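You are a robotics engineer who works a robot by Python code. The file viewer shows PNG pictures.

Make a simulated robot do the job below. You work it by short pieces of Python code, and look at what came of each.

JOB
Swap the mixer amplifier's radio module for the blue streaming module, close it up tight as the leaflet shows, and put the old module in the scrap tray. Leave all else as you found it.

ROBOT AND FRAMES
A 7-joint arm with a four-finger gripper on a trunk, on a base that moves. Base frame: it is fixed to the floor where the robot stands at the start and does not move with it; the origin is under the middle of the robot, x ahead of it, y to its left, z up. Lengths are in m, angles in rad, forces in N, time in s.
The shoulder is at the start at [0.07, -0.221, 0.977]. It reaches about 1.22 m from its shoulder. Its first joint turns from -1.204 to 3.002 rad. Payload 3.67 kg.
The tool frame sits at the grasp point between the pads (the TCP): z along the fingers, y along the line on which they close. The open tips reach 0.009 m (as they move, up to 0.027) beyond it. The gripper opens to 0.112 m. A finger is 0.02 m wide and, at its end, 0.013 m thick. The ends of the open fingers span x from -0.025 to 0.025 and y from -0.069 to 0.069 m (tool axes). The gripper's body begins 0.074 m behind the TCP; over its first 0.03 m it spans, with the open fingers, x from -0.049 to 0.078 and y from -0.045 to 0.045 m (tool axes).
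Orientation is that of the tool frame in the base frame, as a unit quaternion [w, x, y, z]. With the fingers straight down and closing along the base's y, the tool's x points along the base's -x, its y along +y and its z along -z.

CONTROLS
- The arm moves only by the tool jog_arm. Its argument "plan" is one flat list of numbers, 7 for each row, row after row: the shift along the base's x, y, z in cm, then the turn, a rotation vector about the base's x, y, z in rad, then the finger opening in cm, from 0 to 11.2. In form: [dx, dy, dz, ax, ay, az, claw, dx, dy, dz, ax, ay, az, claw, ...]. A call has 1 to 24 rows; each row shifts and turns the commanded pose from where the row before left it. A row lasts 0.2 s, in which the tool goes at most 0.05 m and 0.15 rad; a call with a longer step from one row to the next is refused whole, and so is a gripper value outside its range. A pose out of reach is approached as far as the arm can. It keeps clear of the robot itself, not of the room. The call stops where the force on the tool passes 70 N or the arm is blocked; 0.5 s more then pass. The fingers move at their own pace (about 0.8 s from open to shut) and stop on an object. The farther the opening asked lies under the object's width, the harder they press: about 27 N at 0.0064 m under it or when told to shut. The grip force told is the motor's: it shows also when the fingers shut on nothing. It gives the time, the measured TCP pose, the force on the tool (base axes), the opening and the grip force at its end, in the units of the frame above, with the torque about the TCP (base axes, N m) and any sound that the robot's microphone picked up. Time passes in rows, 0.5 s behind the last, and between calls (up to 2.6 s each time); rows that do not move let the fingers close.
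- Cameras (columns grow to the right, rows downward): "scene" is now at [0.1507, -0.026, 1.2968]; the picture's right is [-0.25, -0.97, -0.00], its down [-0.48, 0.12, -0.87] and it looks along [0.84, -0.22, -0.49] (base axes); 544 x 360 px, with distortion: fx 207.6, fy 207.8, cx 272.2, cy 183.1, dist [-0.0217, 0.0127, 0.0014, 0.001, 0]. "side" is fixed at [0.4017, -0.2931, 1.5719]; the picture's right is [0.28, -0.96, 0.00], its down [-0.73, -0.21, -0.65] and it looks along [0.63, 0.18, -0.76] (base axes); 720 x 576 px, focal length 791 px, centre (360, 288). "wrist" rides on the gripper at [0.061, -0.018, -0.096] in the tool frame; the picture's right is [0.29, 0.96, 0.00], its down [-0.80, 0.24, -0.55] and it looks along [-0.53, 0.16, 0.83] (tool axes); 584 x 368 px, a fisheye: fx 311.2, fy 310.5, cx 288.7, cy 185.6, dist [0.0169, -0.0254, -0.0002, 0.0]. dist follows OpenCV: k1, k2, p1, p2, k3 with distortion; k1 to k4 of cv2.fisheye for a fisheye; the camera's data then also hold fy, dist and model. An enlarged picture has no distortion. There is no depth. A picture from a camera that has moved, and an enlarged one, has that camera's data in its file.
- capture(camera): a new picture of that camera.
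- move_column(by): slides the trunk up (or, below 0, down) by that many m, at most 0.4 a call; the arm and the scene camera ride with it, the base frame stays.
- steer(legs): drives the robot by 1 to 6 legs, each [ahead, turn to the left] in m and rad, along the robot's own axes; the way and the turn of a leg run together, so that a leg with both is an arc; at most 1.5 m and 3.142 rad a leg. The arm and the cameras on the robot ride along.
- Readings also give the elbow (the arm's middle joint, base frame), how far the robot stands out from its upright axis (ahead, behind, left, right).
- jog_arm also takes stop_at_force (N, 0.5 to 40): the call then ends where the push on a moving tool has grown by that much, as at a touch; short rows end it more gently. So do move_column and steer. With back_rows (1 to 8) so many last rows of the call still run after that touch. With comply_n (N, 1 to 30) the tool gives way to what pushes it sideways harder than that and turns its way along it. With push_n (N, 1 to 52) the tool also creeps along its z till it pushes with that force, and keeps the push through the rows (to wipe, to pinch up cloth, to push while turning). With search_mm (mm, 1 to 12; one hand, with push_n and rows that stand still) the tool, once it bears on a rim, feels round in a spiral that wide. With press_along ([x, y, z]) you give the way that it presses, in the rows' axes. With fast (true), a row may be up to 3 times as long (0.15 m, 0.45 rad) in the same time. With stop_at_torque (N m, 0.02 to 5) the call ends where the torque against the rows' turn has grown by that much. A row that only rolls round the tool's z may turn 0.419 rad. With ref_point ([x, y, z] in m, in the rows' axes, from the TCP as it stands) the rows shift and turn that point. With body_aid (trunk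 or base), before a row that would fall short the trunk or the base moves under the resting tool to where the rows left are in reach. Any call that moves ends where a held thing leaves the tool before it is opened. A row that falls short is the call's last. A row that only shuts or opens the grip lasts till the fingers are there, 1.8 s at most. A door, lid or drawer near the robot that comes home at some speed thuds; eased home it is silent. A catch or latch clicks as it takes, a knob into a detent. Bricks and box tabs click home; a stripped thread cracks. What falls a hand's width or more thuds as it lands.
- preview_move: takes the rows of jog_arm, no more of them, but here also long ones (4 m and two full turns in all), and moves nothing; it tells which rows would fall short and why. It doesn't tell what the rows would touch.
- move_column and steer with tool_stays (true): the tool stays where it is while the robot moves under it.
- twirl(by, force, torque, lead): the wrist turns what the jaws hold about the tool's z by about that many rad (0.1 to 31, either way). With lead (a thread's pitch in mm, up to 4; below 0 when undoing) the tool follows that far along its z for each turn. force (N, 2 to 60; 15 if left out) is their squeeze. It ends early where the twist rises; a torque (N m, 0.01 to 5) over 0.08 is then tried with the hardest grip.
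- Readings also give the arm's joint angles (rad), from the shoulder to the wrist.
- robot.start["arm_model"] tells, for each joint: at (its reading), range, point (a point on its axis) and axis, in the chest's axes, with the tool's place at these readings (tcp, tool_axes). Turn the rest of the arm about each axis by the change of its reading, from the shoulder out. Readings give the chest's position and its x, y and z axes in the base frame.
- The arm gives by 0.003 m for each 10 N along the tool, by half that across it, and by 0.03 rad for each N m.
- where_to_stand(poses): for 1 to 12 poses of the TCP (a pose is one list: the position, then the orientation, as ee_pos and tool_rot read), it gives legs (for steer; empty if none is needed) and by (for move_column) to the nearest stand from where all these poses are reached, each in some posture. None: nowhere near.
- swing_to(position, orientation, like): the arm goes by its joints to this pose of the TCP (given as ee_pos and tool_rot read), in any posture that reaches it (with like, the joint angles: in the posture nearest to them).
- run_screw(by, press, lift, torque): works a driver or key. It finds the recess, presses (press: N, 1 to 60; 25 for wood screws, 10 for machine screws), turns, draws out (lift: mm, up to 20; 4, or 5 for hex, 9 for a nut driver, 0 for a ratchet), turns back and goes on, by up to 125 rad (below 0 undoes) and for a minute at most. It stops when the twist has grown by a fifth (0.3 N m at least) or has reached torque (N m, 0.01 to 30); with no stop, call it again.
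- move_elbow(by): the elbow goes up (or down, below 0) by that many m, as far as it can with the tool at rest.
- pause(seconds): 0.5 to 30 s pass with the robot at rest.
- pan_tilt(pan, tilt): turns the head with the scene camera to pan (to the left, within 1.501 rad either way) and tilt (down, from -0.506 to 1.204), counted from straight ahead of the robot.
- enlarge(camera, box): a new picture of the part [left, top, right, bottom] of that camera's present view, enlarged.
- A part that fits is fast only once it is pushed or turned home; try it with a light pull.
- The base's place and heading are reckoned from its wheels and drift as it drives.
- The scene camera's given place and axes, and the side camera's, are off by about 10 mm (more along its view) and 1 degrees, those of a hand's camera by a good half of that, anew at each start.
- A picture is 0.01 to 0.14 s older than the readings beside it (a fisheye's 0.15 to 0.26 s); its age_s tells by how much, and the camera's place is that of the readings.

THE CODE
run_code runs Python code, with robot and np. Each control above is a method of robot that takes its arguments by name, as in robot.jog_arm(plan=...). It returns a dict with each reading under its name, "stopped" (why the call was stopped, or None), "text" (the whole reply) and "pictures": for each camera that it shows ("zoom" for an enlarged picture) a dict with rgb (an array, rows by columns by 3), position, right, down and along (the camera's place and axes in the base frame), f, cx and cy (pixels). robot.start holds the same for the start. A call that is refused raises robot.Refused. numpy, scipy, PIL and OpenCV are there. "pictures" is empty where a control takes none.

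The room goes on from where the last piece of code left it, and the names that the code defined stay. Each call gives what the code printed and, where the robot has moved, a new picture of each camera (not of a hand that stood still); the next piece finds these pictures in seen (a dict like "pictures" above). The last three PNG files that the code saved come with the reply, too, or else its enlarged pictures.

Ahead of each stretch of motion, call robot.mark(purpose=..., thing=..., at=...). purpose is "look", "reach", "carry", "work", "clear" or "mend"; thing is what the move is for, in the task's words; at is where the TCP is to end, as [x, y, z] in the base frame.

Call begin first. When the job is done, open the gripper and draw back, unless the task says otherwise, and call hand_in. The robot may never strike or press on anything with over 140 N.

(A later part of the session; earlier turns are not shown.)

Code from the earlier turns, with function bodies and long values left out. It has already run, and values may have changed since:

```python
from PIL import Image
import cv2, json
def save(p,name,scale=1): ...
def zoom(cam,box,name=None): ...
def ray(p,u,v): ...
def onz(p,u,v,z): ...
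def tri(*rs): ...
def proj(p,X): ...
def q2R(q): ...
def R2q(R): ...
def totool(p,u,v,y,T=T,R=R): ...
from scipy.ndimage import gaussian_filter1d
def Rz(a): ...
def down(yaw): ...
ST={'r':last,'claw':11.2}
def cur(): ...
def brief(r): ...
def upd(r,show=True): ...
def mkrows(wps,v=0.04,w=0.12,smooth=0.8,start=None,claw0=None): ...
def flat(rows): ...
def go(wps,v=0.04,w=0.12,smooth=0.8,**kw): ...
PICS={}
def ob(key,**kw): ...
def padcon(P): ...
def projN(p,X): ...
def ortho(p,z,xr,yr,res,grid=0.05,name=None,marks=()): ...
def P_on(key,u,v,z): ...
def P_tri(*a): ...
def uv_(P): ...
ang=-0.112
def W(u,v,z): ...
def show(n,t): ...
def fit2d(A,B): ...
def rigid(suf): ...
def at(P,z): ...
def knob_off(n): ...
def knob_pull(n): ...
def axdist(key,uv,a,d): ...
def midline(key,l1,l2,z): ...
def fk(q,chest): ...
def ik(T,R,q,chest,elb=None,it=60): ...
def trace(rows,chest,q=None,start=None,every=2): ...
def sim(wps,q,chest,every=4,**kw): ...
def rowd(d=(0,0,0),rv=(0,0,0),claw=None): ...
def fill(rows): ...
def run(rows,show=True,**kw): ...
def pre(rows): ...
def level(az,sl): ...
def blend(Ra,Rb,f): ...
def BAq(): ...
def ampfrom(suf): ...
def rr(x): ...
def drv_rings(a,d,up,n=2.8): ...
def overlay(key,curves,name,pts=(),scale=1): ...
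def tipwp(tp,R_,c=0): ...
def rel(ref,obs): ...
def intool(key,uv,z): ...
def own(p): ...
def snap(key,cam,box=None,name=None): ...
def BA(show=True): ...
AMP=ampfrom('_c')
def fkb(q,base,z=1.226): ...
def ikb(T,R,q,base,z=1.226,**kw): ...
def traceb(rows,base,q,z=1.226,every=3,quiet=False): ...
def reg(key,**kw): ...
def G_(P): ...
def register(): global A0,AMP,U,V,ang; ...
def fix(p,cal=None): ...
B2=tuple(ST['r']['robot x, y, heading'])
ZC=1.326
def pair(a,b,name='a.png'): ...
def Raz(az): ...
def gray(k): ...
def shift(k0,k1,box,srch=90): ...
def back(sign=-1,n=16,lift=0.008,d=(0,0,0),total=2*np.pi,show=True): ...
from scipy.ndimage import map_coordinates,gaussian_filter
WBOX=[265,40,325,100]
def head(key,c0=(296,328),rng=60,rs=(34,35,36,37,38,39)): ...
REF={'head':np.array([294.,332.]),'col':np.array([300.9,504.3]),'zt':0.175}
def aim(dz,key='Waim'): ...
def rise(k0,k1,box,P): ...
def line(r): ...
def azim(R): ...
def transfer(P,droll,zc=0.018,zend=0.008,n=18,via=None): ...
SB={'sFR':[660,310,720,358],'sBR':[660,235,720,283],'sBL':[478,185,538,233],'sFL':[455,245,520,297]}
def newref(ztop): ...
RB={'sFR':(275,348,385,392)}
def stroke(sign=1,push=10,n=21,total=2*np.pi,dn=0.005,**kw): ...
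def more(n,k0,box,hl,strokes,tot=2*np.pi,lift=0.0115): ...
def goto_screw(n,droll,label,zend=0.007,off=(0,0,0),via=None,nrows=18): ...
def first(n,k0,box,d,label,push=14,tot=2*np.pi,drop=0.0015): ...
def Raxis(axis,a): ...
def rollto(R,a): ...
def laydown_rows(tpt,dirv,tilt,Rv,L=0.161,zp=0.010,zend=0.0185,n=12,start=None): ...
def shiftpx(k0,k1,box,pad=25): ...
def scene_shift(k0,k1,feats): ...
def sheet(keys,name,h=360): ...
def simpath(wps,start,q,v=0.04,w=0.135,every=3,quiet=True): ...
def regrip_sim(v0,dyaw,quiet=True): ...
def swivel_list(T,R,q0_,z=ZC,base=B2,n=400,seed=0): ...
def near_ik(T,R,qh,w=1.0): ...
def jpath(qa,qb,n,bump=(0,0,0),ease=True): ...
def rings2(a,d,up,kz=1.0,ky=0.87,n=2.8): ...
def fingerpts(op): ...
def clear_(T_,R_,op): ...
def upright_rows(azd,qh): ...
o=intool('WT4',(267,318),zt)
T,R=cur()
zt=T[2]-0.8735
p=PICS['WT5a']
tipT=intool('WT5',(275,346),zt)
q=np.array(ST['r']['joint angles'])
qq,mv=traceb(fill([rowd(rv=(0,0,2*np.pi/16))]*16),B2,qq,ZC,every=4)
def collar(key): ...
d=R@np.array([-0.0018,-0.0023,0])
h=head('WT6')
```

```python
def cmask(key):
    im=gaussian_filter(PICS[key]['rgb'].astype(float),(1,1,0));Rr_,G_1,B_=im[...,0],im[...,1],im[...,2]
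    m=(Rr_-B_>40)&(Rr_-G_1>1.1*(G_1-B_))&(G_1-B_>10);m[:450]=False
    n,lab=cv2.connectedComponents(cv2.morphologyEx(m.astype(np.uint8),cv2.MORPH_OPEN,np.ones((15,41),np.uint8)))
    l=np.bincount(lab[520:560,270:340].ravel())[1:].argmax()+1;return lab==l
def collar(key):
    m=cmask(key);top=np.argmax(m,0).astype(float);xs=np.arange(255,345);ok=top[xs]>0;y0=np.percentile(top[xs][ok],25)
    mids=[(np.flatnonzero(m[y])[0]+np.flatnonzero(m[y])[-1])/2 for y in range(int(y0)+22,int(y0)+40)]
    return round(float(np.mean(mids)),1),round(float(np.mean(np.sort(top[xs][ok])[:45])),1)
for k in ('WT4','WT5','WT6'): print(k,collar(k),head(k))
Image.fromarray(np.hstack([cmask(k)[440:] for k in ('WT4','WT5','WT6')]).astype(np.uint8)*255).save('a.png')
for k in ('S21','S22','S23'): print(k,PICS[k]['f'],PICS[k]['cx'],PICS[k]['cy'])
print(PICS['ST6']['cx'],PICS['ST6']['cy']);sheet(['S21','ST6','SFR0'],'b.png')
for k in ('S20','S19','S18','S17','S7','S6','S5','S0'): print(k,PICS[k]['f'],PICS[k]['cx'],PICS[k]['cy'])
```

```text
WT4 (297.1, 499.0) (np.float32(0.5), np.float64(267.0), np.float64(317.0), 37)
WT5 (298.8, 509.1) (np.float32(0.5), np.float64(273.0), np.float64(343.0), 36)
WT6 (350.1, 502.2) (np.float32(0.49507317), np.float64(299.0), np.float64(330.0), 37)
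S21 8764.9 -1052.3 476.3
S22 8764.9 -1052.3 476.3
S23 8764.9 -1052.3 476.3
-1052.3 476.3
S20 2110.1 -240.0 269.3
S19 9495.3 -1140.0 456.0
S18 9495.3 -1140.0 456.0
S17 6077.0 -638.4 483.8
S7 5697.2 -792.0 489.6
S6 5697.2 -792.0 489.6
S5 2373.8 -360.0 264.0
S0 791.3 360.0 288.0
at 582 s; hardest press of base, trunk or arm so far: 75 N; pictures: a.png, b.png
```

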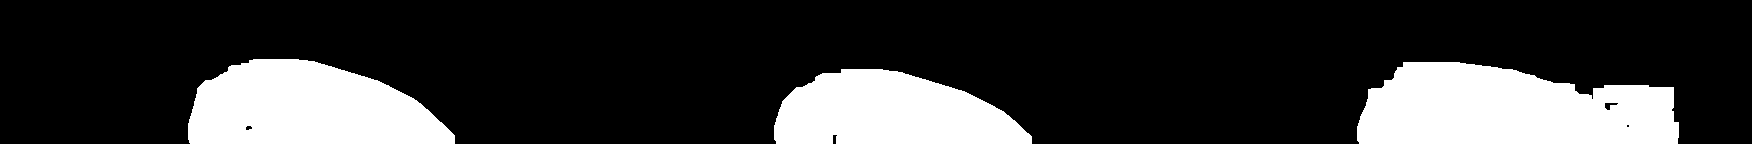

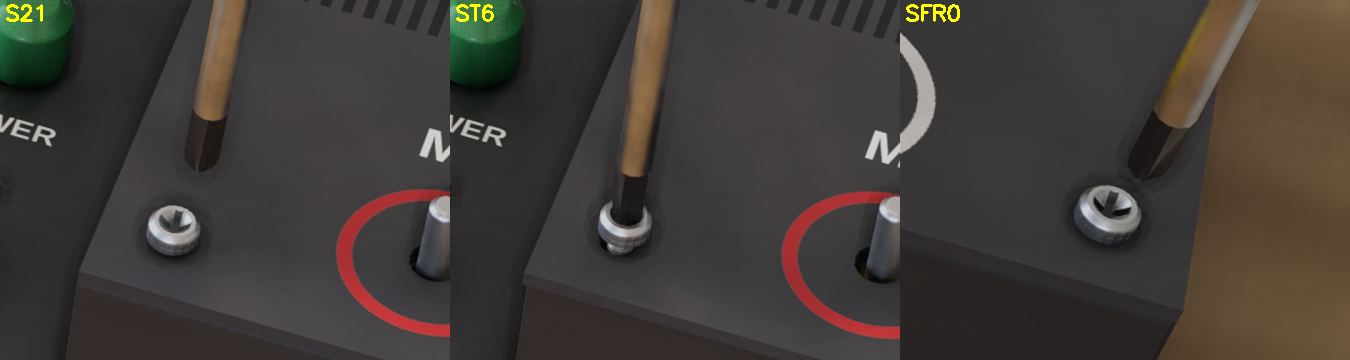

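```python
m=cmask('WT5');xs=np.arange(255,400,3);top=np.argmax(m,0).astype(float)
CP=np.array([[x,top[x]] for x in xs]);CP=np.vstack([[[212,541],[222,531],[233,522],[244,516]],CP])
tg=np.gradient(gaussian_filter1d(CP,1.5,axis=0,mode='nearest'),axis=0);tg/=np.linalg.norm(tg,axis=1)[:,None];CN=np.stack([-tg[:,1],tg[:,0]],1)
def collar(key):
    im=gaussian_filter(PICS[key]['rgb'].astype(float),(1,1,0));g=(im[...,0]-im[...,1])/(im.sum(-1)+30);best=(-9,0,0)
    DX,DY=np.meshgrid(np.arange(-35,36,0.5),np.arange(-25,26,0.5));S=0
    for i,(p_,n_) in enumerate(zip(CP,CN)):
        a=map_coordinates(g,[p_[1]+DY+2*n_[1],p_[0]+DX+2*n_[0]],order=1,mode='nearest');b=map_coordinates(g,[p_[1]+DY-2*n_[1],p_[0]+DX-2*n_[0]],order=1,mode='nearest')
        S=S+np.clip(a-b,-0.06,0.06)*(3 if i<4 else 1)
    i=np.unravel_index(S.argmax(),S.shape);return 300+DX[i],509+DY[i]
for k in ('WT4','WT5','WT6'): print(k,collar(k),head(k)[1:3])
REF.update(head=np.array(head('WT6')[1:3]),col=np.array(collar('WT6')),zt=0.1745);TIP=np.array([0.0003,0.0007,0.177])
q=np.array(ST['r']['joint angles'])
qq,mv=traceb(fill([rowd(rv=(0,0,2*np.pi/16))]*16),B2,q,ZC,every=8)
```

```text
WT4 (np.float64(289.0), np.float64(495.5)) (np.float64(267.0), np.float64(317.0))
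WT5 (np.float64(291.0), np.float64(506.0)) (np.float64(273.0), np.float64(343.0))
WT6 (np.float64(302.5), np.float64(502.0)) (np.float64(299.0), np.float64(330.0))
1 [ 2.27  0.   -0.41  1.72  0.53 -0.66  2.16] elb uvz [-0.22  0.28  1.63] wr [0.   0.05 1.27] [] 0.0
9 [ 2.35  0.52  0.08  1.72 -0.68 -0.71 -0.05] elb uvz [-0.33  0.05  1.62] wr [0.01 0.06 1.27] [] 0.0
16 [ 2.22  0.87  0.51  1.72 -1.19 -1.01 -2.5 ] elb uvz [-0.4  -0.07  1.51] wr [0.   0.05 1.27] [] 0.0
at 582 s; hardest press of base, trunk or arm so far: 75 N; pictures: none, as the robot has not moved
```

```python
for n,k0 in (('sFR','SFR0'),('sBR','SBR0'),('sBL','SBL0')):
    snap('Free'+n,'side',SB[n]);print(n,rise(k0,'Free'+n,RB[n],AMP[n]))
sheet(['SFR0','FreesFR','SBR0','FreesBR'],'b.png')
def aim(dz,key='Waim'):
    snap(key,'wrist',WBOX);sc_,x,y,r_=head(key);c=np.array(collar(key))
    tipuv=REF['head']+2.1*(c-REF['col'])
    h=intool(key,(x,y),REF['zt']+dz);t=intool(key,tipuv,REF['zt']);t0=intool(key,REF['head'],REF['zt'])
    Rp=PICS[key]['R'];d=Rp@np.array([h[0]-t[0],h[1]-t[1],0]);d[2]=0
    o=Rp@np.array([t[0]-t0[0],t[1]-t0[1],0]);o[2]=0
    return d,o,float(sc_),(x,y,r_)
def tcycle(n,k0,hl,tot=2*np.pi,lift=0.0115,tq=0.3):
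    r=back(sign=1,show=False,total=tot,lift=lift,n=int(np.ceil(tot/0.4)));print(line(r))
    d,o,sc_,hh=aim(0.006);snap('Sx','side',SB[n]);print('  aim',d,o,round(sc_,2),hh,'after back',round(rise(k0,'Sx',RB[n],AMP[n])[0],2))
    assert sc_>0.25 and np.linalg.norm(d)<0.0045
    if np.linalg.norm(d)>0.0012: run([rowd(d)],show=False)
    r=stroke(sign=-1,total=tot,n=int(np.ceil(tot/0.3)),stop_at_torque=tq);print(line(r))
    snap('Sx','side',SB[n]);h,s=rise(k0,'Sx',RB[n],AMP[n]);print('  height',round(h,2),s,'tip in hand',newref(cur()[0][2]-REF['zt']))
    return h,r
r=back(sign=1,show=False,total=2*np.pi,lift=0.0115,n=16);print(line(r))
d,o,sc_,hh=aim(0.006);print(d,o,sc_,hh);snap('Sx','side',SB['sFL']);pair('Waim','Sx');print(rise('ST5','Sx',RB['sFL'],AMP['sFL']))
```

```text
sFR (np.float64(3.0956323367042944), (11.6, -20.0, 0.92))
sBR (np.float64(3.099512426429169), (11.2, -20.6, 0.92))
sBL (np.float64(3.220584679754452), (4.8, -21.6, 0.89))
t=586.0 z=1.0565 F=[0.1, -0.3, -1.0] M=[0.0, 0.0, -0.01] op=0.0314 j7=-2.503 elbv=-0.07 []
[ 0.003  -0.0014  0.    ] [ 0.0002 -0.0001  0.    ] 0.45002996921539307 (np.float64(308.0), np.float64(290.0), 34)
(np.float64(-0.1964220330185219), (0.2, 1.2, 0.97))
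at 586 s; hardest press of base, trunk or arm so far: 75 N; pictures: scene, wrist, side, b.png, a.png
```

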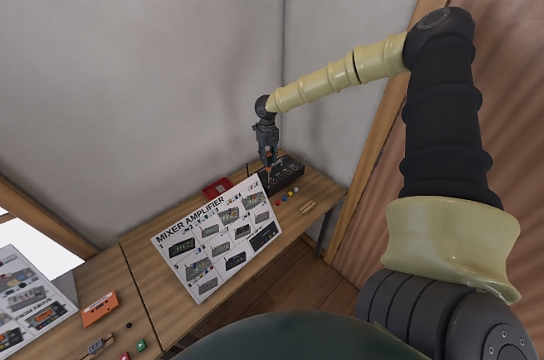

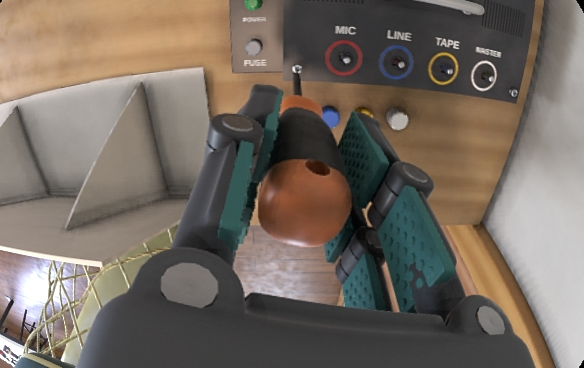

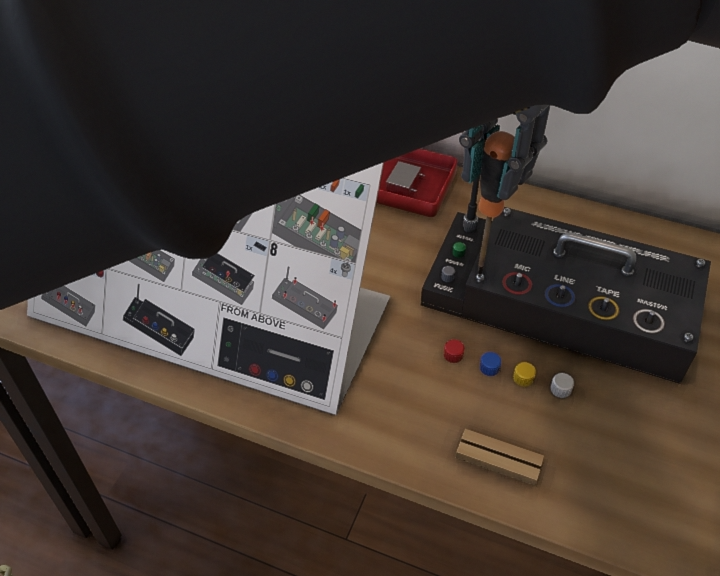

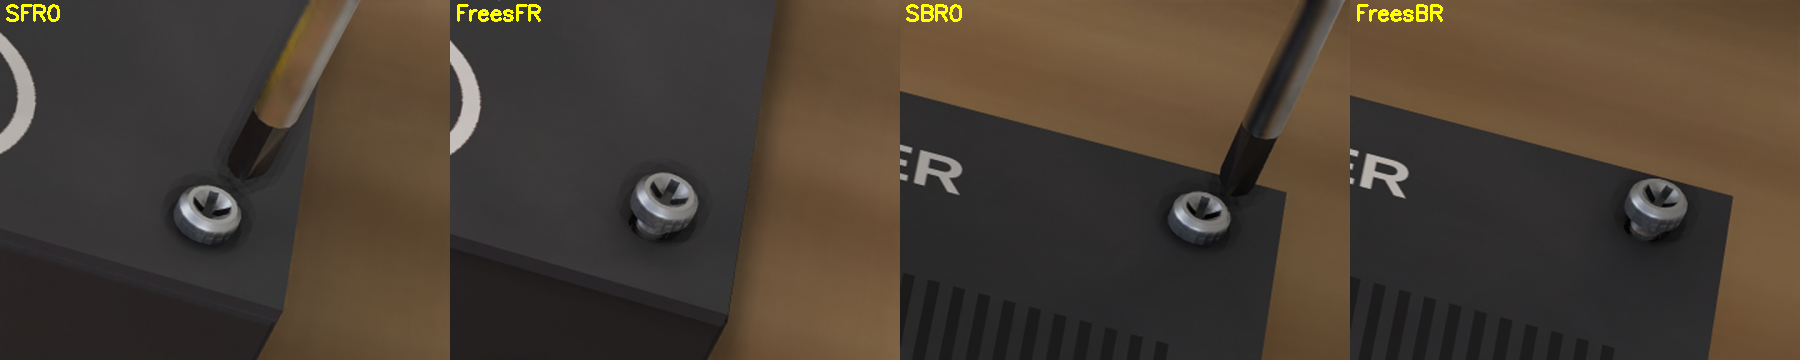

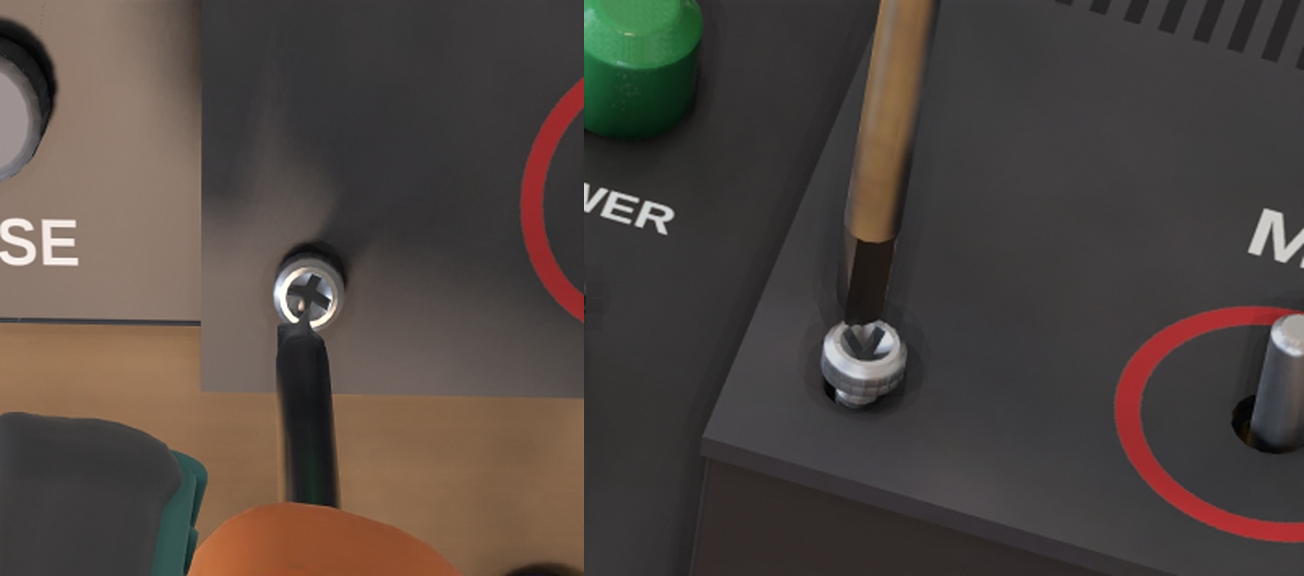

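```python
def tcycle(n,k0,tot=2*np.pi,lift=0.0115,tq=0.3,doback=True,d0=(0,0,0),slow=0.0):
    if doback: r=back(sign=1,show=False,total=tot,lift=lift,n=int(np.ceil(tot/0.4)),d=d0);print(line(r))
    d,o,sc_,hh=aim(0.008);snap('Sx','side',SB[n]);print('  aim',d,o,round(sc_,2),hh,'after back',round(rise(k0,'Sx',RB[n],AMP[n])[0],2))
    assert sc_>0.25 and np.linalg.norm(d)<0.0045
    if np.linalg.norm(d)<0.0008: d=d*0
    fastpart=tot-slow;nf=int(np.ceil(fastpart/0.3));ns=int(np.ceil(slow/0.1))
    if np.linalg.norm(d)>0: run([rowd(d)],show=False)
    rows=[rowd([0,0,-0.005]),rowd(),rowd()]+[rowd(rv=(0,0,-fastpart/max(nf,1)))]*nf
    r=run(rows,push_n=10,show=False,stop_at_torque=tq);print(line(r))
    snap('Sx','side',SB[n]);h,s=rise(k0,'Sx',RB[n],AMP[n]);print('  height',round(h,2),s,'tip in hand',newref(cur()[0][2]-REF['zt']))
    return h,r,d
h,r,d=tcycle('sFL','ST5',doback=False)
pair('Weng','Sx')
```

```text
aim [ 0.0026 -0.0013  0.    ] [ 0.0002 -0.0003  0.    ] 0.45 (np.float64(308.0), np.float64(290.0), 34) after back -0.2
t=592.6 z=1.0476 F=[0.1, -0.9, 10.2] M=[-0.14, -0.07, 0.01] op=0.0314 j7=2.368 elbv=0.34 []
  height -0.88 (-0.6, 5.4, 0.85) tip in hand [ -1.4  -0.2 174.3]
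at 593 s; hardest press of base, trunk or arm so far: 75 N; pictures: scene, wrist, side, a.png
```

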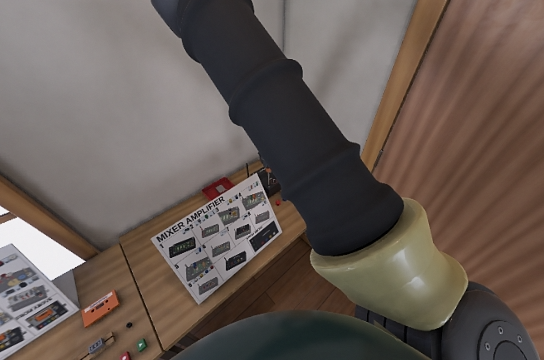

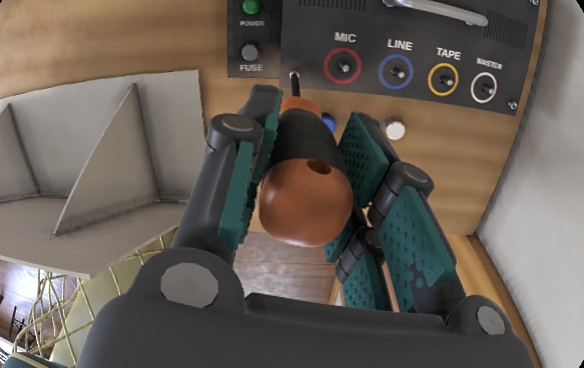

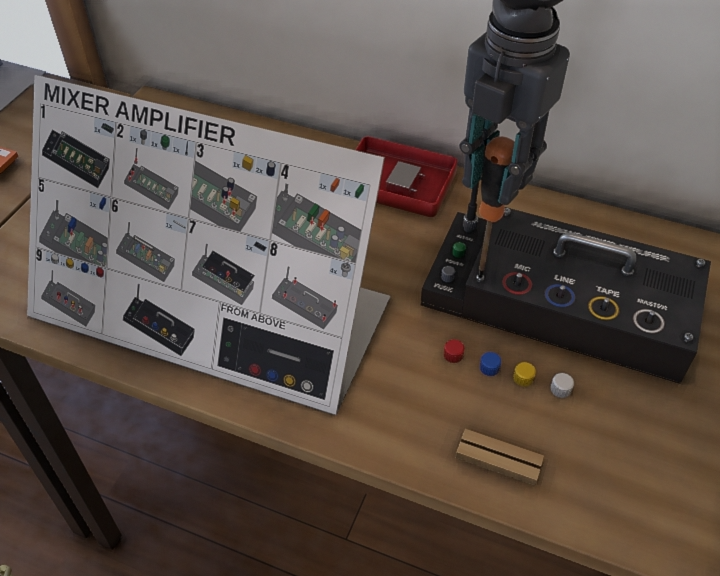

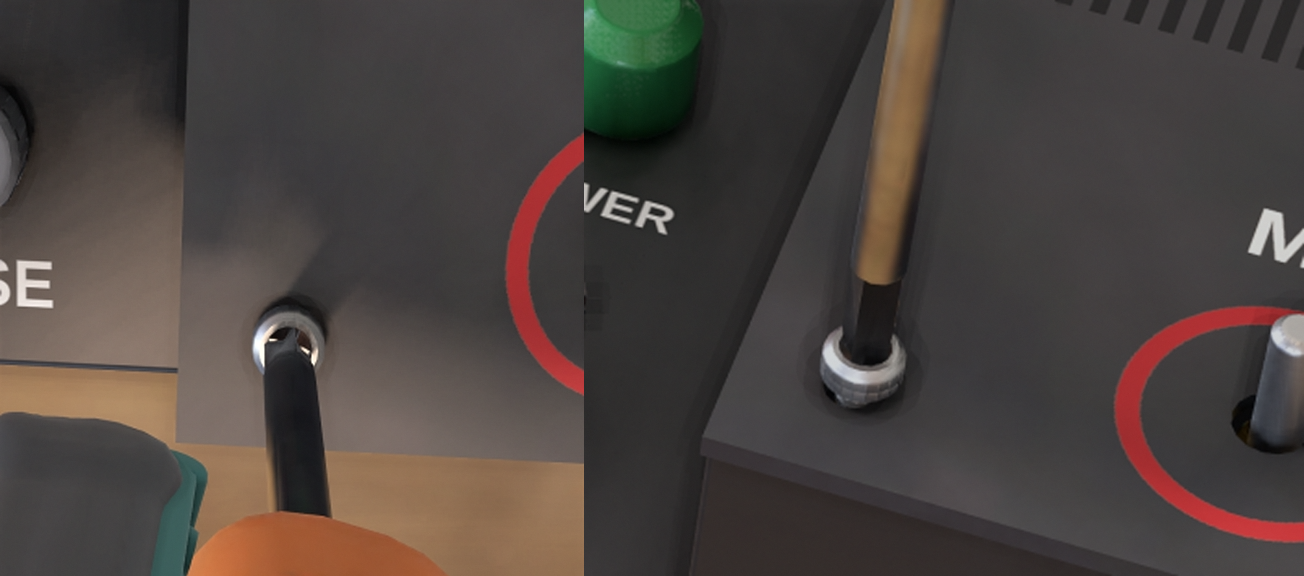

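```python
for i in range(2):
    h,r,d=tcycle('sFL','ST5')
    if r['stopped']: break
pair('Weng','Sx')
```

```text
t=596.8 z=1.0524 F=[-0.6, -0.1, -0.6] M=[-0.01, -0.02, -0.02] op=0.0314 j7=-2.529 elbv=-0.06 []
  aim [ 0.0004 -0.001   0.    ] [ 0.0001 -0.      0.    ] 0.46 (np.float64(294.0), np.float64(323.0), 34) after back -0.88
t=603.2 z=1.0455 F=[0.1, -0.4, 9.1] M=[-0.15, -0.01, -0.02] op=0.0314 j7=2.321 elbv=0.36 []
  height -1.44 (-1.2, 8.8, 0.72) tip in hand [ -1.2  -0.1 174.6]
t=607.4 z=1.0535 F=[-0.5, 1.0, -1.1] M=[0.01, 0.01, 0.03] op=0.0314 j7=-2.552 elbv=-0.05 []
  aim [0.0007 0.0004 0.    ] [0. 0. 0.] 0.45 (np.float64(283.0), np.float64(321.0), 34) after back -1.44
t=613.9 z=1.0442 F=[0.4, -1.7, 10.4] M=[-0.27, 0.04, -0.03] op=0.0314 j7=2.293 elbv=0.37 []
  height -2.23 (-2.6, 13.6, 0.67) tip in hand [ -2.5  -0.3 175. ]
at 614 s; hardest press of base, trunk or arm so far: 75 N; pictures: scene, wrist, side, a.png
```

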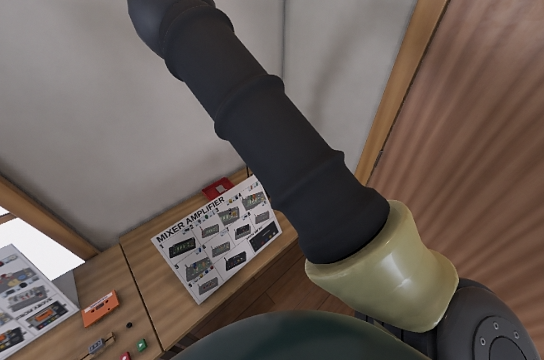

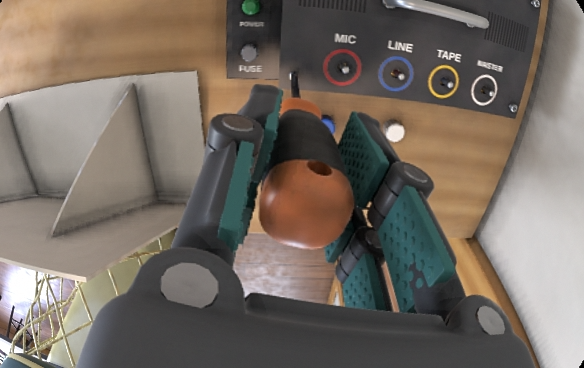

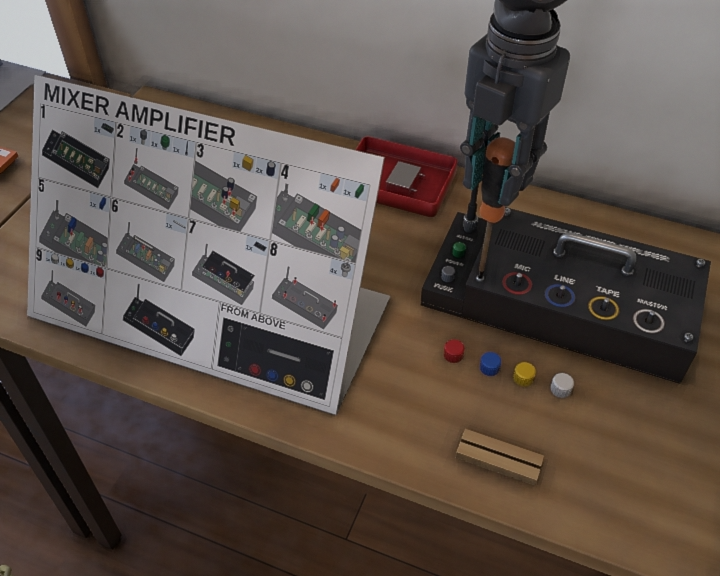

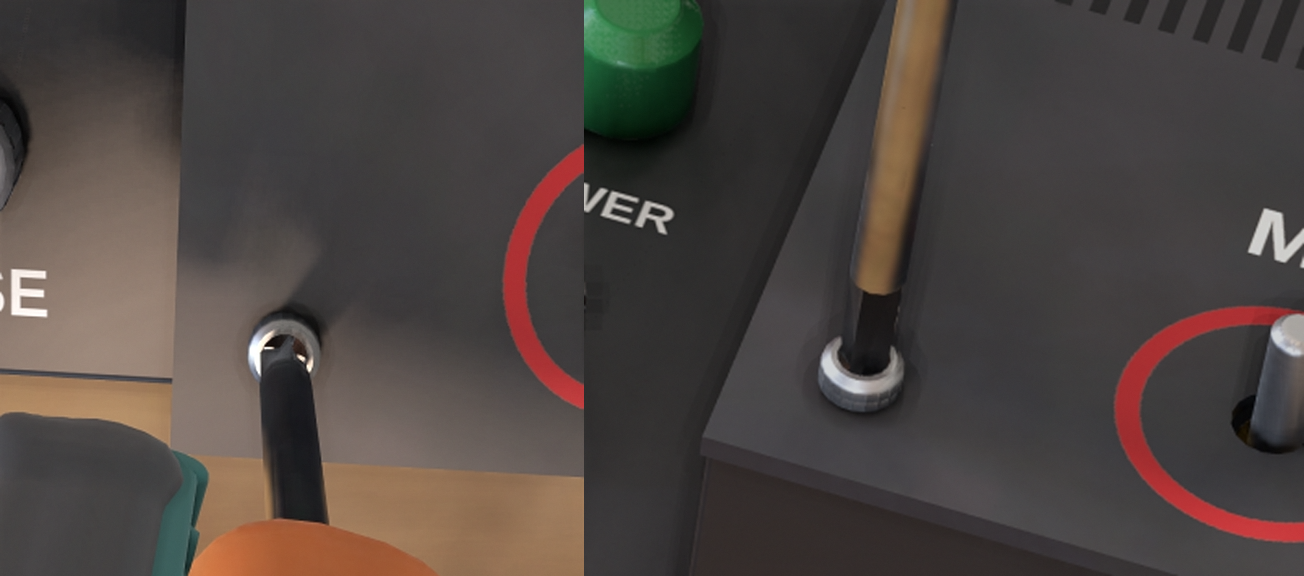

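```python
def warpto(k0,k1,new):
    a,b=PICS[k0],PICS[k1];s=b['f']/a['f'];M=np.array([[s,0,b['cx']-s*a['cx']],[0,s,b['cy']-s*a['cy']]])
    p=dict(b);p['rgb']=cv2.warpAffine(np.ascontiguousarray(a['rgb']),M,(720,576),flags=cv2.INTER_CUBIC);PICS[new]=p
for k in ('S17','S18','S7'): warpto(k,'Sx','w'+k)
sheet(['wS17','wS18','wS7','Sx'],'a.png',h=400)
for k in ('wS17','wS18','wS7'):
    print(k,'lid',shiftpx(k,'Sx',(100,410,200,490),pad=40),shiftpx(k,'Sx',(520,320,620,520),pad=40),'head',shiftpx(k,'Sx',(232,380,322,425),pad=40))
print((projN(PICS['Sx'],AMP['sFL']+[0,0,0.001])-projN(PICS['Sx'],AMP['sFL'])))
```

```text
wS17 lid (array([-7.8633,  3.3949], dtype=float32), 0.9469896554946899) (array([-8.048 ,  3.7301], dtype=float32), 0.9546259045600891) head (array([ 1.783 , -1.0469], dtype=float32), 0.9138259291648865)
wS18 lid (array([-7.933 ,  3.1419], dtype=float32), 0.9330456852912903) (array([-7.7468,  3.4966], dtype=float32), 0.9413728713989258) head (array([ 1.3294, -1.789 ], dtype=float32), 0.9345887303352356)
wS7 lid (array([-32.6837, -24.2265], dtype=float32), 0.7861640453338623) (array([-3.8411,  2.7219], dtype=float32), 0.8763837814331055) head (array([ 6.7052, -0.6481], dtype=float32), 0.9232093095779419)
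[ 1.0354 -6.1093]
at 614 s; hardest press of base, trunk or arm so far: 75 N; pictures: a.png
```

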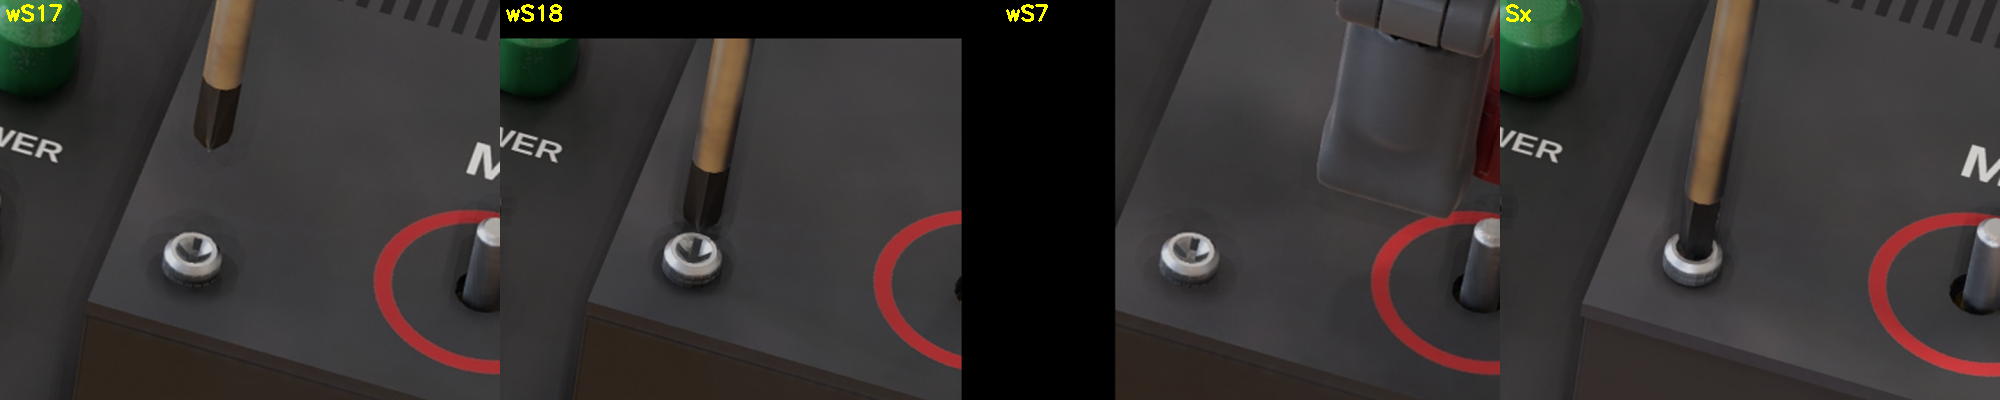

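```python
RB['sFL']=(232,380,322,425);K0=dict(sFL='wS17',sFR='SFR0',sBR='SBR0',sBL='SBL0')
def hgt(n,key='Sx'):
    snap(key,'side',SB[n]);return rise(K0[n],key,RB[n],AMP[n])
print(hgt('sFL'))
r=back(sign=1,show=False,total=2*np.pi,lift=0.012,n=16);print(line(r))
d,o,sc_,hh=aim(0.008);print('  aim',d,o,round(sc_,2),hh,hgt('sFL'));assert sc_>0.25 and np.linalg.norm(d)<0.0045
if np.linalg.norm(d)>0.0012: run([rowd(d)],show=False)
a0=azim(cur()[1])
r=run([rowd([0,0,-0.005]),rowd(),rowd()]+[rowd(rv=(0,0,-0.13))]*21,push_n=12,stop_at_torque=0.3)
print(hgt('sFL'),(a0-azim(cur()[1]))%360);snap('Wx','wrist',WBOX);pair('Wx','Sx')
```

```text
(np.float64(0.1964220330185219), (1.6, -1.2, 0.91))
t=618.2 z=1.0534 F=[0.0, 0.4, -0.1] M=[0.02, -0.03, 0.03] op=0.0314 j7=-2.566 elbv=-0.04 []
  aim [ 0.001  -0.0013  0.    ] [ 0.0001 -0.0003  0.    ] 0.45 (np.float64(294.0), np.float64(325.0), 34) (np.float64(0.45831807704321775), (0.8, -2.8, 0.95))
clock=623.9 | ee_pos=[1.0329, -0.2648, 1.0439] | tool_rot=[0.002, -0.016, 1.0, -0.005] | wrist_force=[-0.9, 0.1, 8.1] | torque=[-0.1, 0.2, 0.03] | opening=0.0314 | grasp_force=25.8 | joint angles=[2.335, 0.328, -0.098, 1.712, -0.284, -0.595, -0.368] | elbow=[0.7518, -0.1516, 1.6414] | stopped=None
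   >> ["joints allow a turn about the tool's z of: [4.363, -3.142]", 'hardest press of base, trunk or arm so far: 75 N', 'stops so far: 2']
(np.float64(-0.2618960440246959), (1.6, 1.6, 0.91)) 155.7948494582668
at 624 s; hardest press of base, trunk or arm so far: 75 N; pictures: scene, wrist, side, a.png
```

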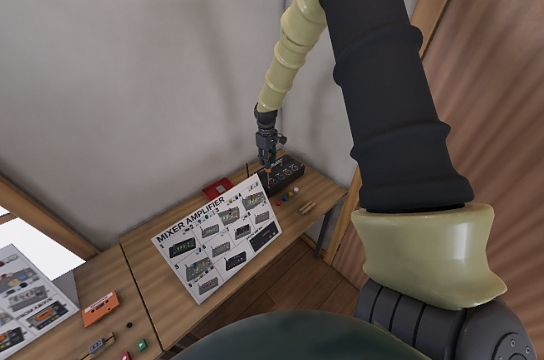

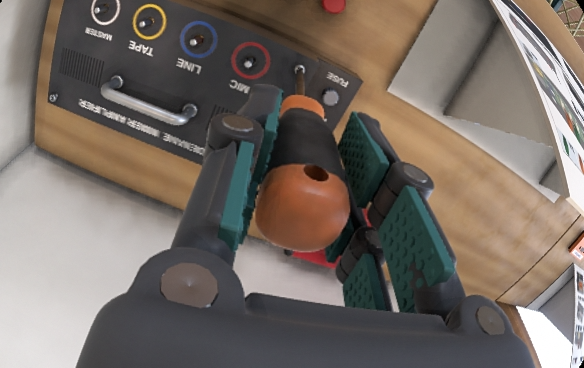

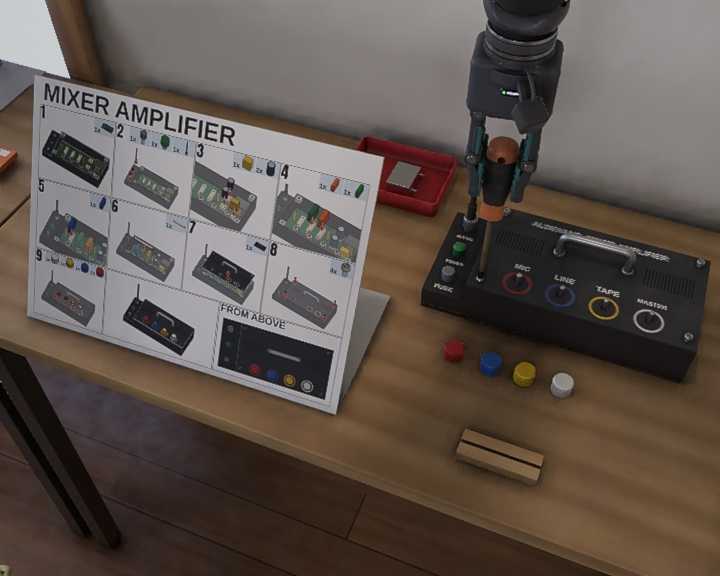

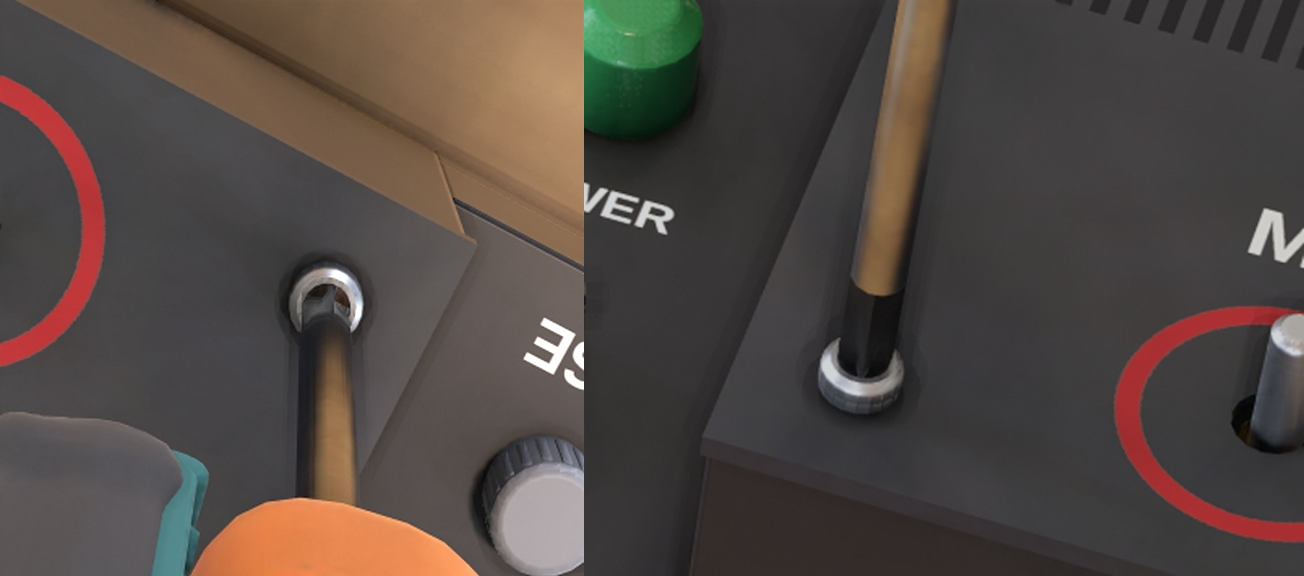

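```python
def offaxis(key='Wx'):
    snap(key,'wrist',WBOX);sc_,x,y,r_=head(key);o=intool(key,(x+2,y+3),REF['zt'])-[0,0.0005,0]
    d=PICS[key]['R']@np.array([o[0],o[1],0]);d[2]=0;return d,sc_
d,sc_=offaxis();print(d,sc_)
a0=azim(cur()[1])
r=run([rowd(d*0.4),rowd(d*0.4)]+[rowd(rv=(0,0,-0.13))]*22,push_n=12,stop_at_torque=0.3)
print(hgt('sFL'),(a0-azim(cur()[1]))%360,offaxis());pair('Wx','Sx')
```

```text
[-0.0044  0.0023  0.    ] 0.5
clock=629.6 | ee_pos=[1.0299, -0.2629, 1.043] | tool_rot=[-0.001, 0.973, 0.229, -0.002] | wrist_force=[-0.2, -0.1, -0.1] | torque=[0.0, -0.05, -0.03] | opening=0.0314 | grasp_force=25.5 | joint angles=[2.201, -0.103, -0.52, 1.716, 0.749, -0.728, 1.555] | elbow=[0.8621, 0.035, 1.6065] | stopped=stopped in row 24: the torque grew by the amount asked; the commanded pose is now the measured one
   >> ["joints allow a turn about the tool's z of: [1.745, -5.934]", 'hardest press of base, trunk or arm so far: 75 N', 'stops so far: 2', 'stopped in row 24: the torque grew by the amount asked; the commanded pose is now the measured one']
(np.float64(-0.45831807704321775), (0.6, 2.8, 0.91)) 155.3465289702393 (array([ 0.    , -0.0006,  0.    ]), np.float32(0.5))
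at 630 s; hardest press of base, trunk or arm so far: 75 N; pictures: scene, wrist, side, a.png
```

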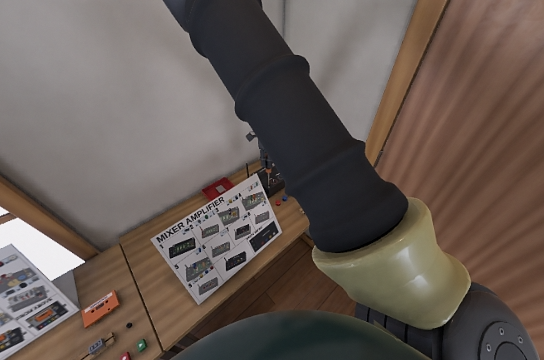

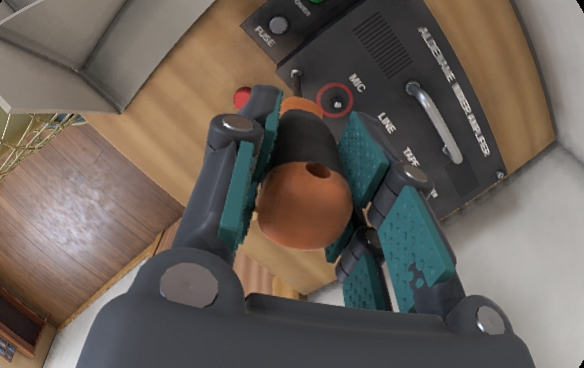

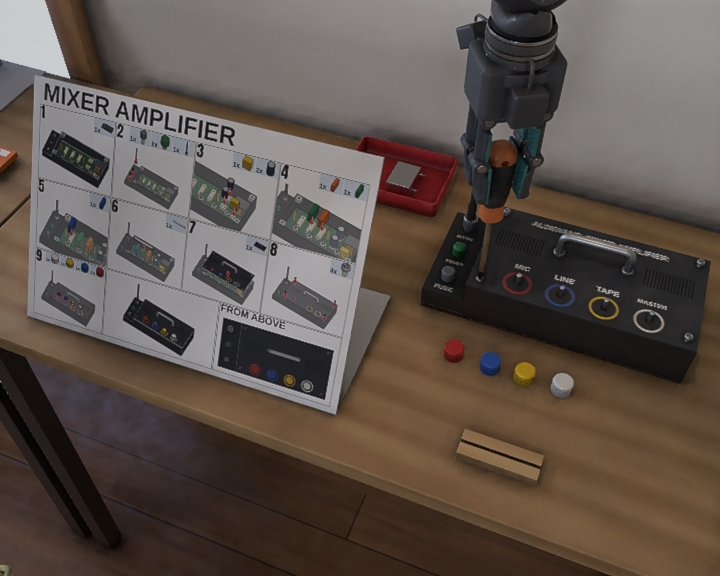

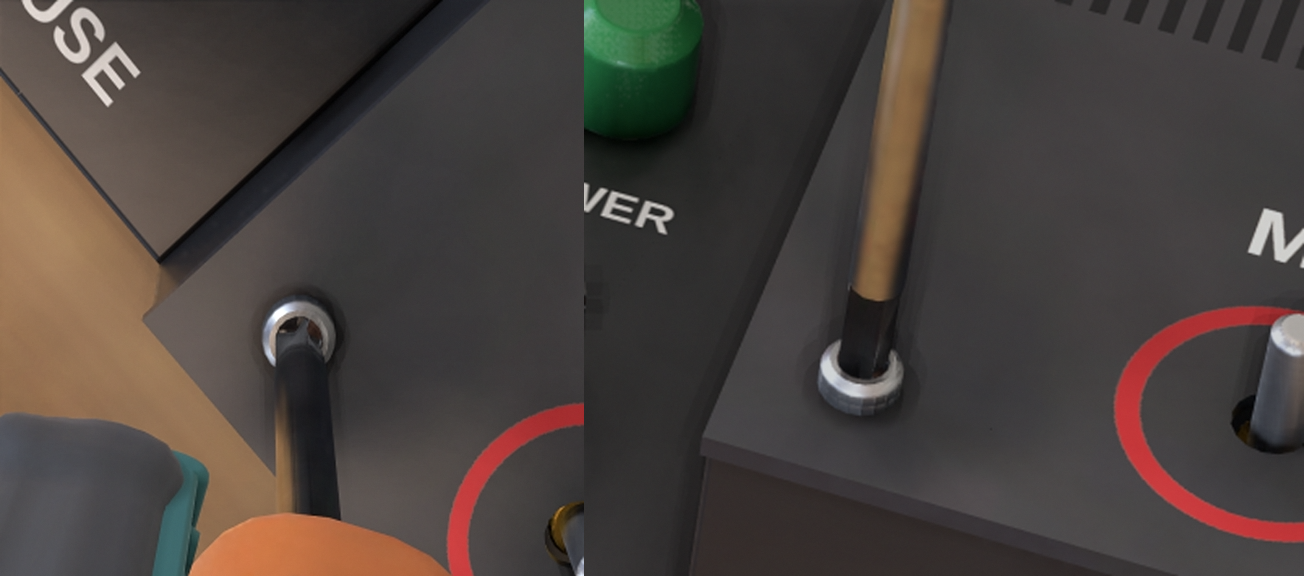

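```python
a0=azim(cur()[1])
r=run([rowd([0,0,-0.003]),rowd(),rowd()]+[rowd(rv=(0,0,-0.04))]*10,push_n=16,stop_at_torque=0.5)
print((a0-azim(cur()[1]))%360,hgt('sFL'),offaxis());pair('Wx','Sx')
```

```text
clock=633.7 | ee_pos=[1.0307, -0.2642, 1.043] | tool_rot=[-0.001, 0.999, 0.04, -0.001] | wrist_force=[-0.4, 0.8, 15.7] | torque=[0.11, 0.14, 0.47] | opening=0.0314 | grasp_force=25.0 | joint angles=[2.166, -0.152, -0.581, 1.71, 0.848, -0.775, 1.871] | elbow=[0.8774, 0.0518, 1.5911] | stopped=None
   >> ["joints allow a turn about the tool's z of: [1.222, -6.283]", 'hardest press of base, trunk or arm so far: 75 N', 'stops so far: 2']
21.901970802065883 (np.float64(-0.4255810715401308), (0.6, 2.6, 0.9)) (array([-0.0011, -0.0001,  0.    ]), np.float32(0.4716194))
at 634 s; hardest press of base, trunk or arm so far: 75 N; pictures: scene, wrist, side, a.png
```

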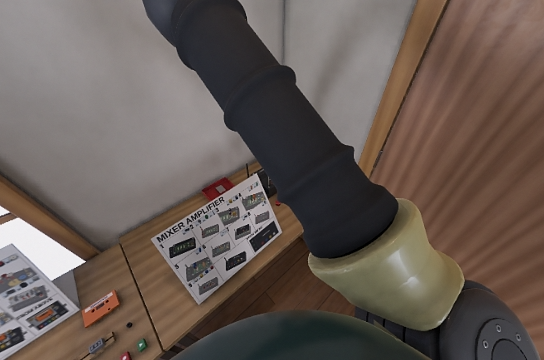

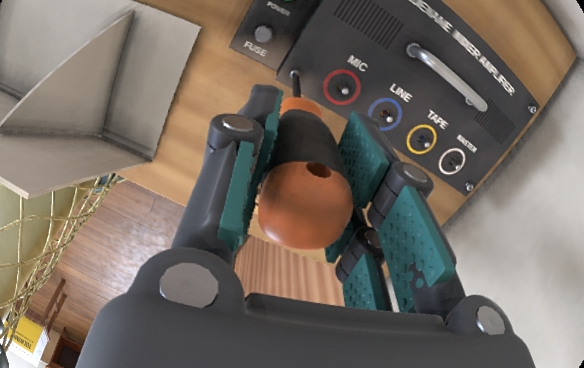

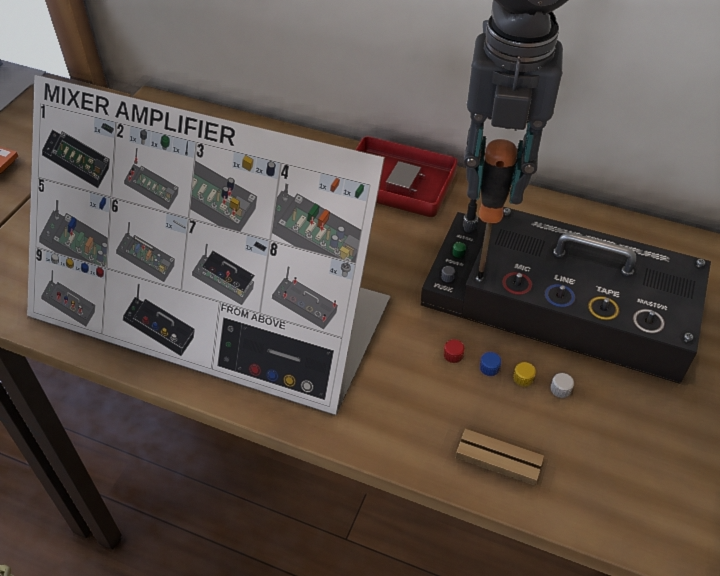

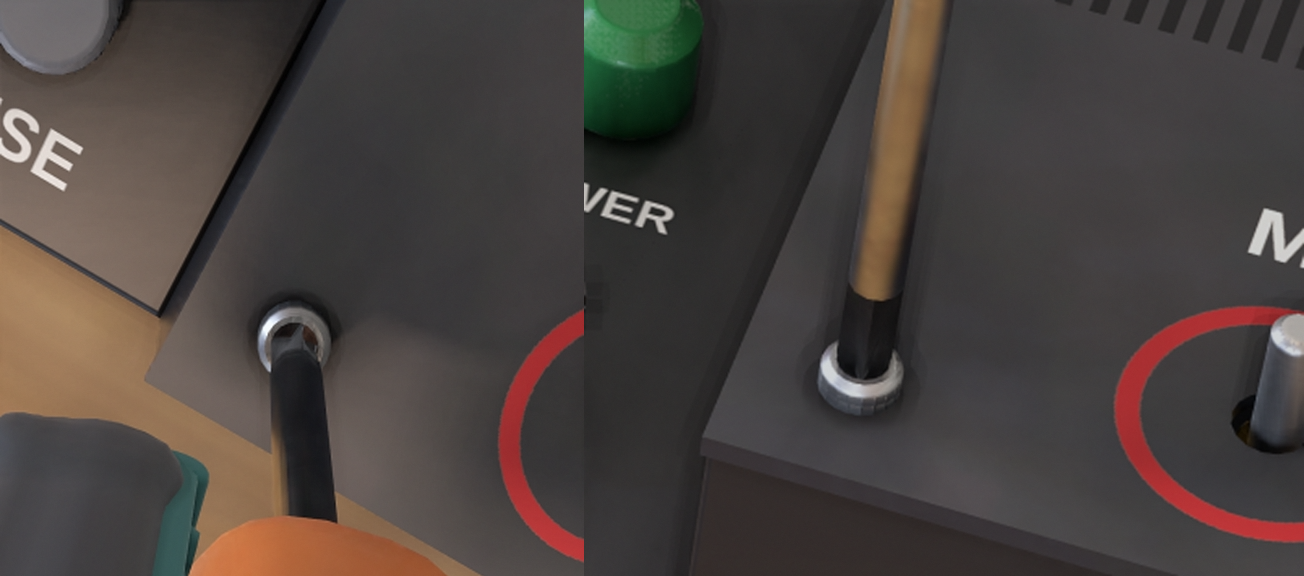

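```python
def crop(k,c,r=50,s=4):
    im=PICS[k]['rgb'];x,y=int(c[0]),int(c[1]);return cv2.resize(np.ascontiguousarray(im[y-r:y+r,x-r:x+r]),None,fx=s,fy=s,interpolation=cv2.INTER_CUBIC)
for k in ('W17a','W17b','W18a'): print(k,PICS[k]['f'],PICS[k]['rgb'].shape,azim(PICS[k]['R']))
Image.fromarray(np.hstack([crop('W17a',(267,186)),crop('WT0',(321,289)),crop('wS17',(277,372)),crop('ST0',(281,350))])).save('a.png')
print(azim(cur()[1]),np.degrees(ang))
```

```text
W17a 1980.6 (584, 584, 3) 83.26410693373083
W17b 727.4 (584, 584, 3) 83.26410693373083
W18a 2178.6 (584, 584, 3) 83.32113819198834
4.585915269382621 -6.914816632195284
at 634 s; hardest press of base, trunk or arm so far: 75 N; pictures: a.png
```

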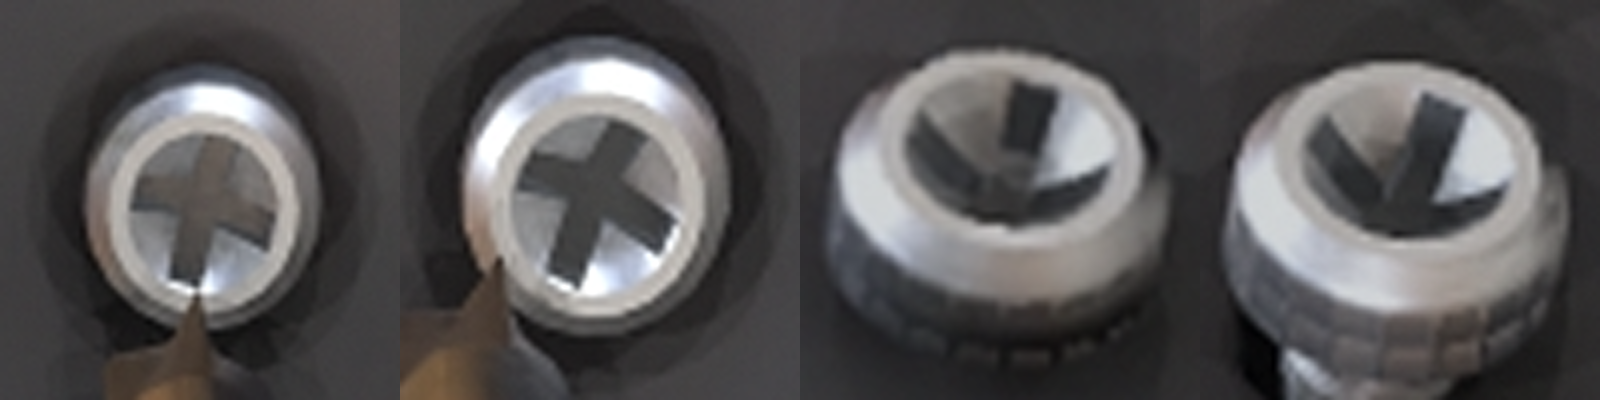

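```python
a0=azim(cur()[1])
r=run([rowd(rv=(0,0,-0.035))]*5+[rowd()],push_n=18,stop_at_torque=0.17)
print((a0-azim(cur()[1]))%360,hgt('sFL'),offaxis());pair('Wx','Sx')
```

```text
clock=635.1 | ee_pos=[1.0307, -0.264, 1.043] | tool_rot=[0.0, 0.999, -0.048, -0.001] | wrist_force=[0.1, 0.5, 16.6] | torque=[0.0, 0.06, 0.54] | opening=0.0314 | grasp_force=25.6 | joint angles=[2.152, -0.175, -0.609, 1.712, 0.892, -0.794, 2.018] | elbow=[0.882, 0.066, 1.5844] | stopped=None
   >> ["joints allow a turn about the tool's z of: [1.047, -6.283]", 'hardest press of base, trunk or arm so far: 75 N', 'stops so far: 2']
10.087590352694637 (np.float64(-0.3928440660370438), (0.8, 2.4, 0.91)) (array([-0.0012,  0.0002,  0.    ]), np.float32(0.44289362))
at 635 s; hardest press of base, trunk or arm so far: 75 N; pictures: scene, wrist, side, a.png
```

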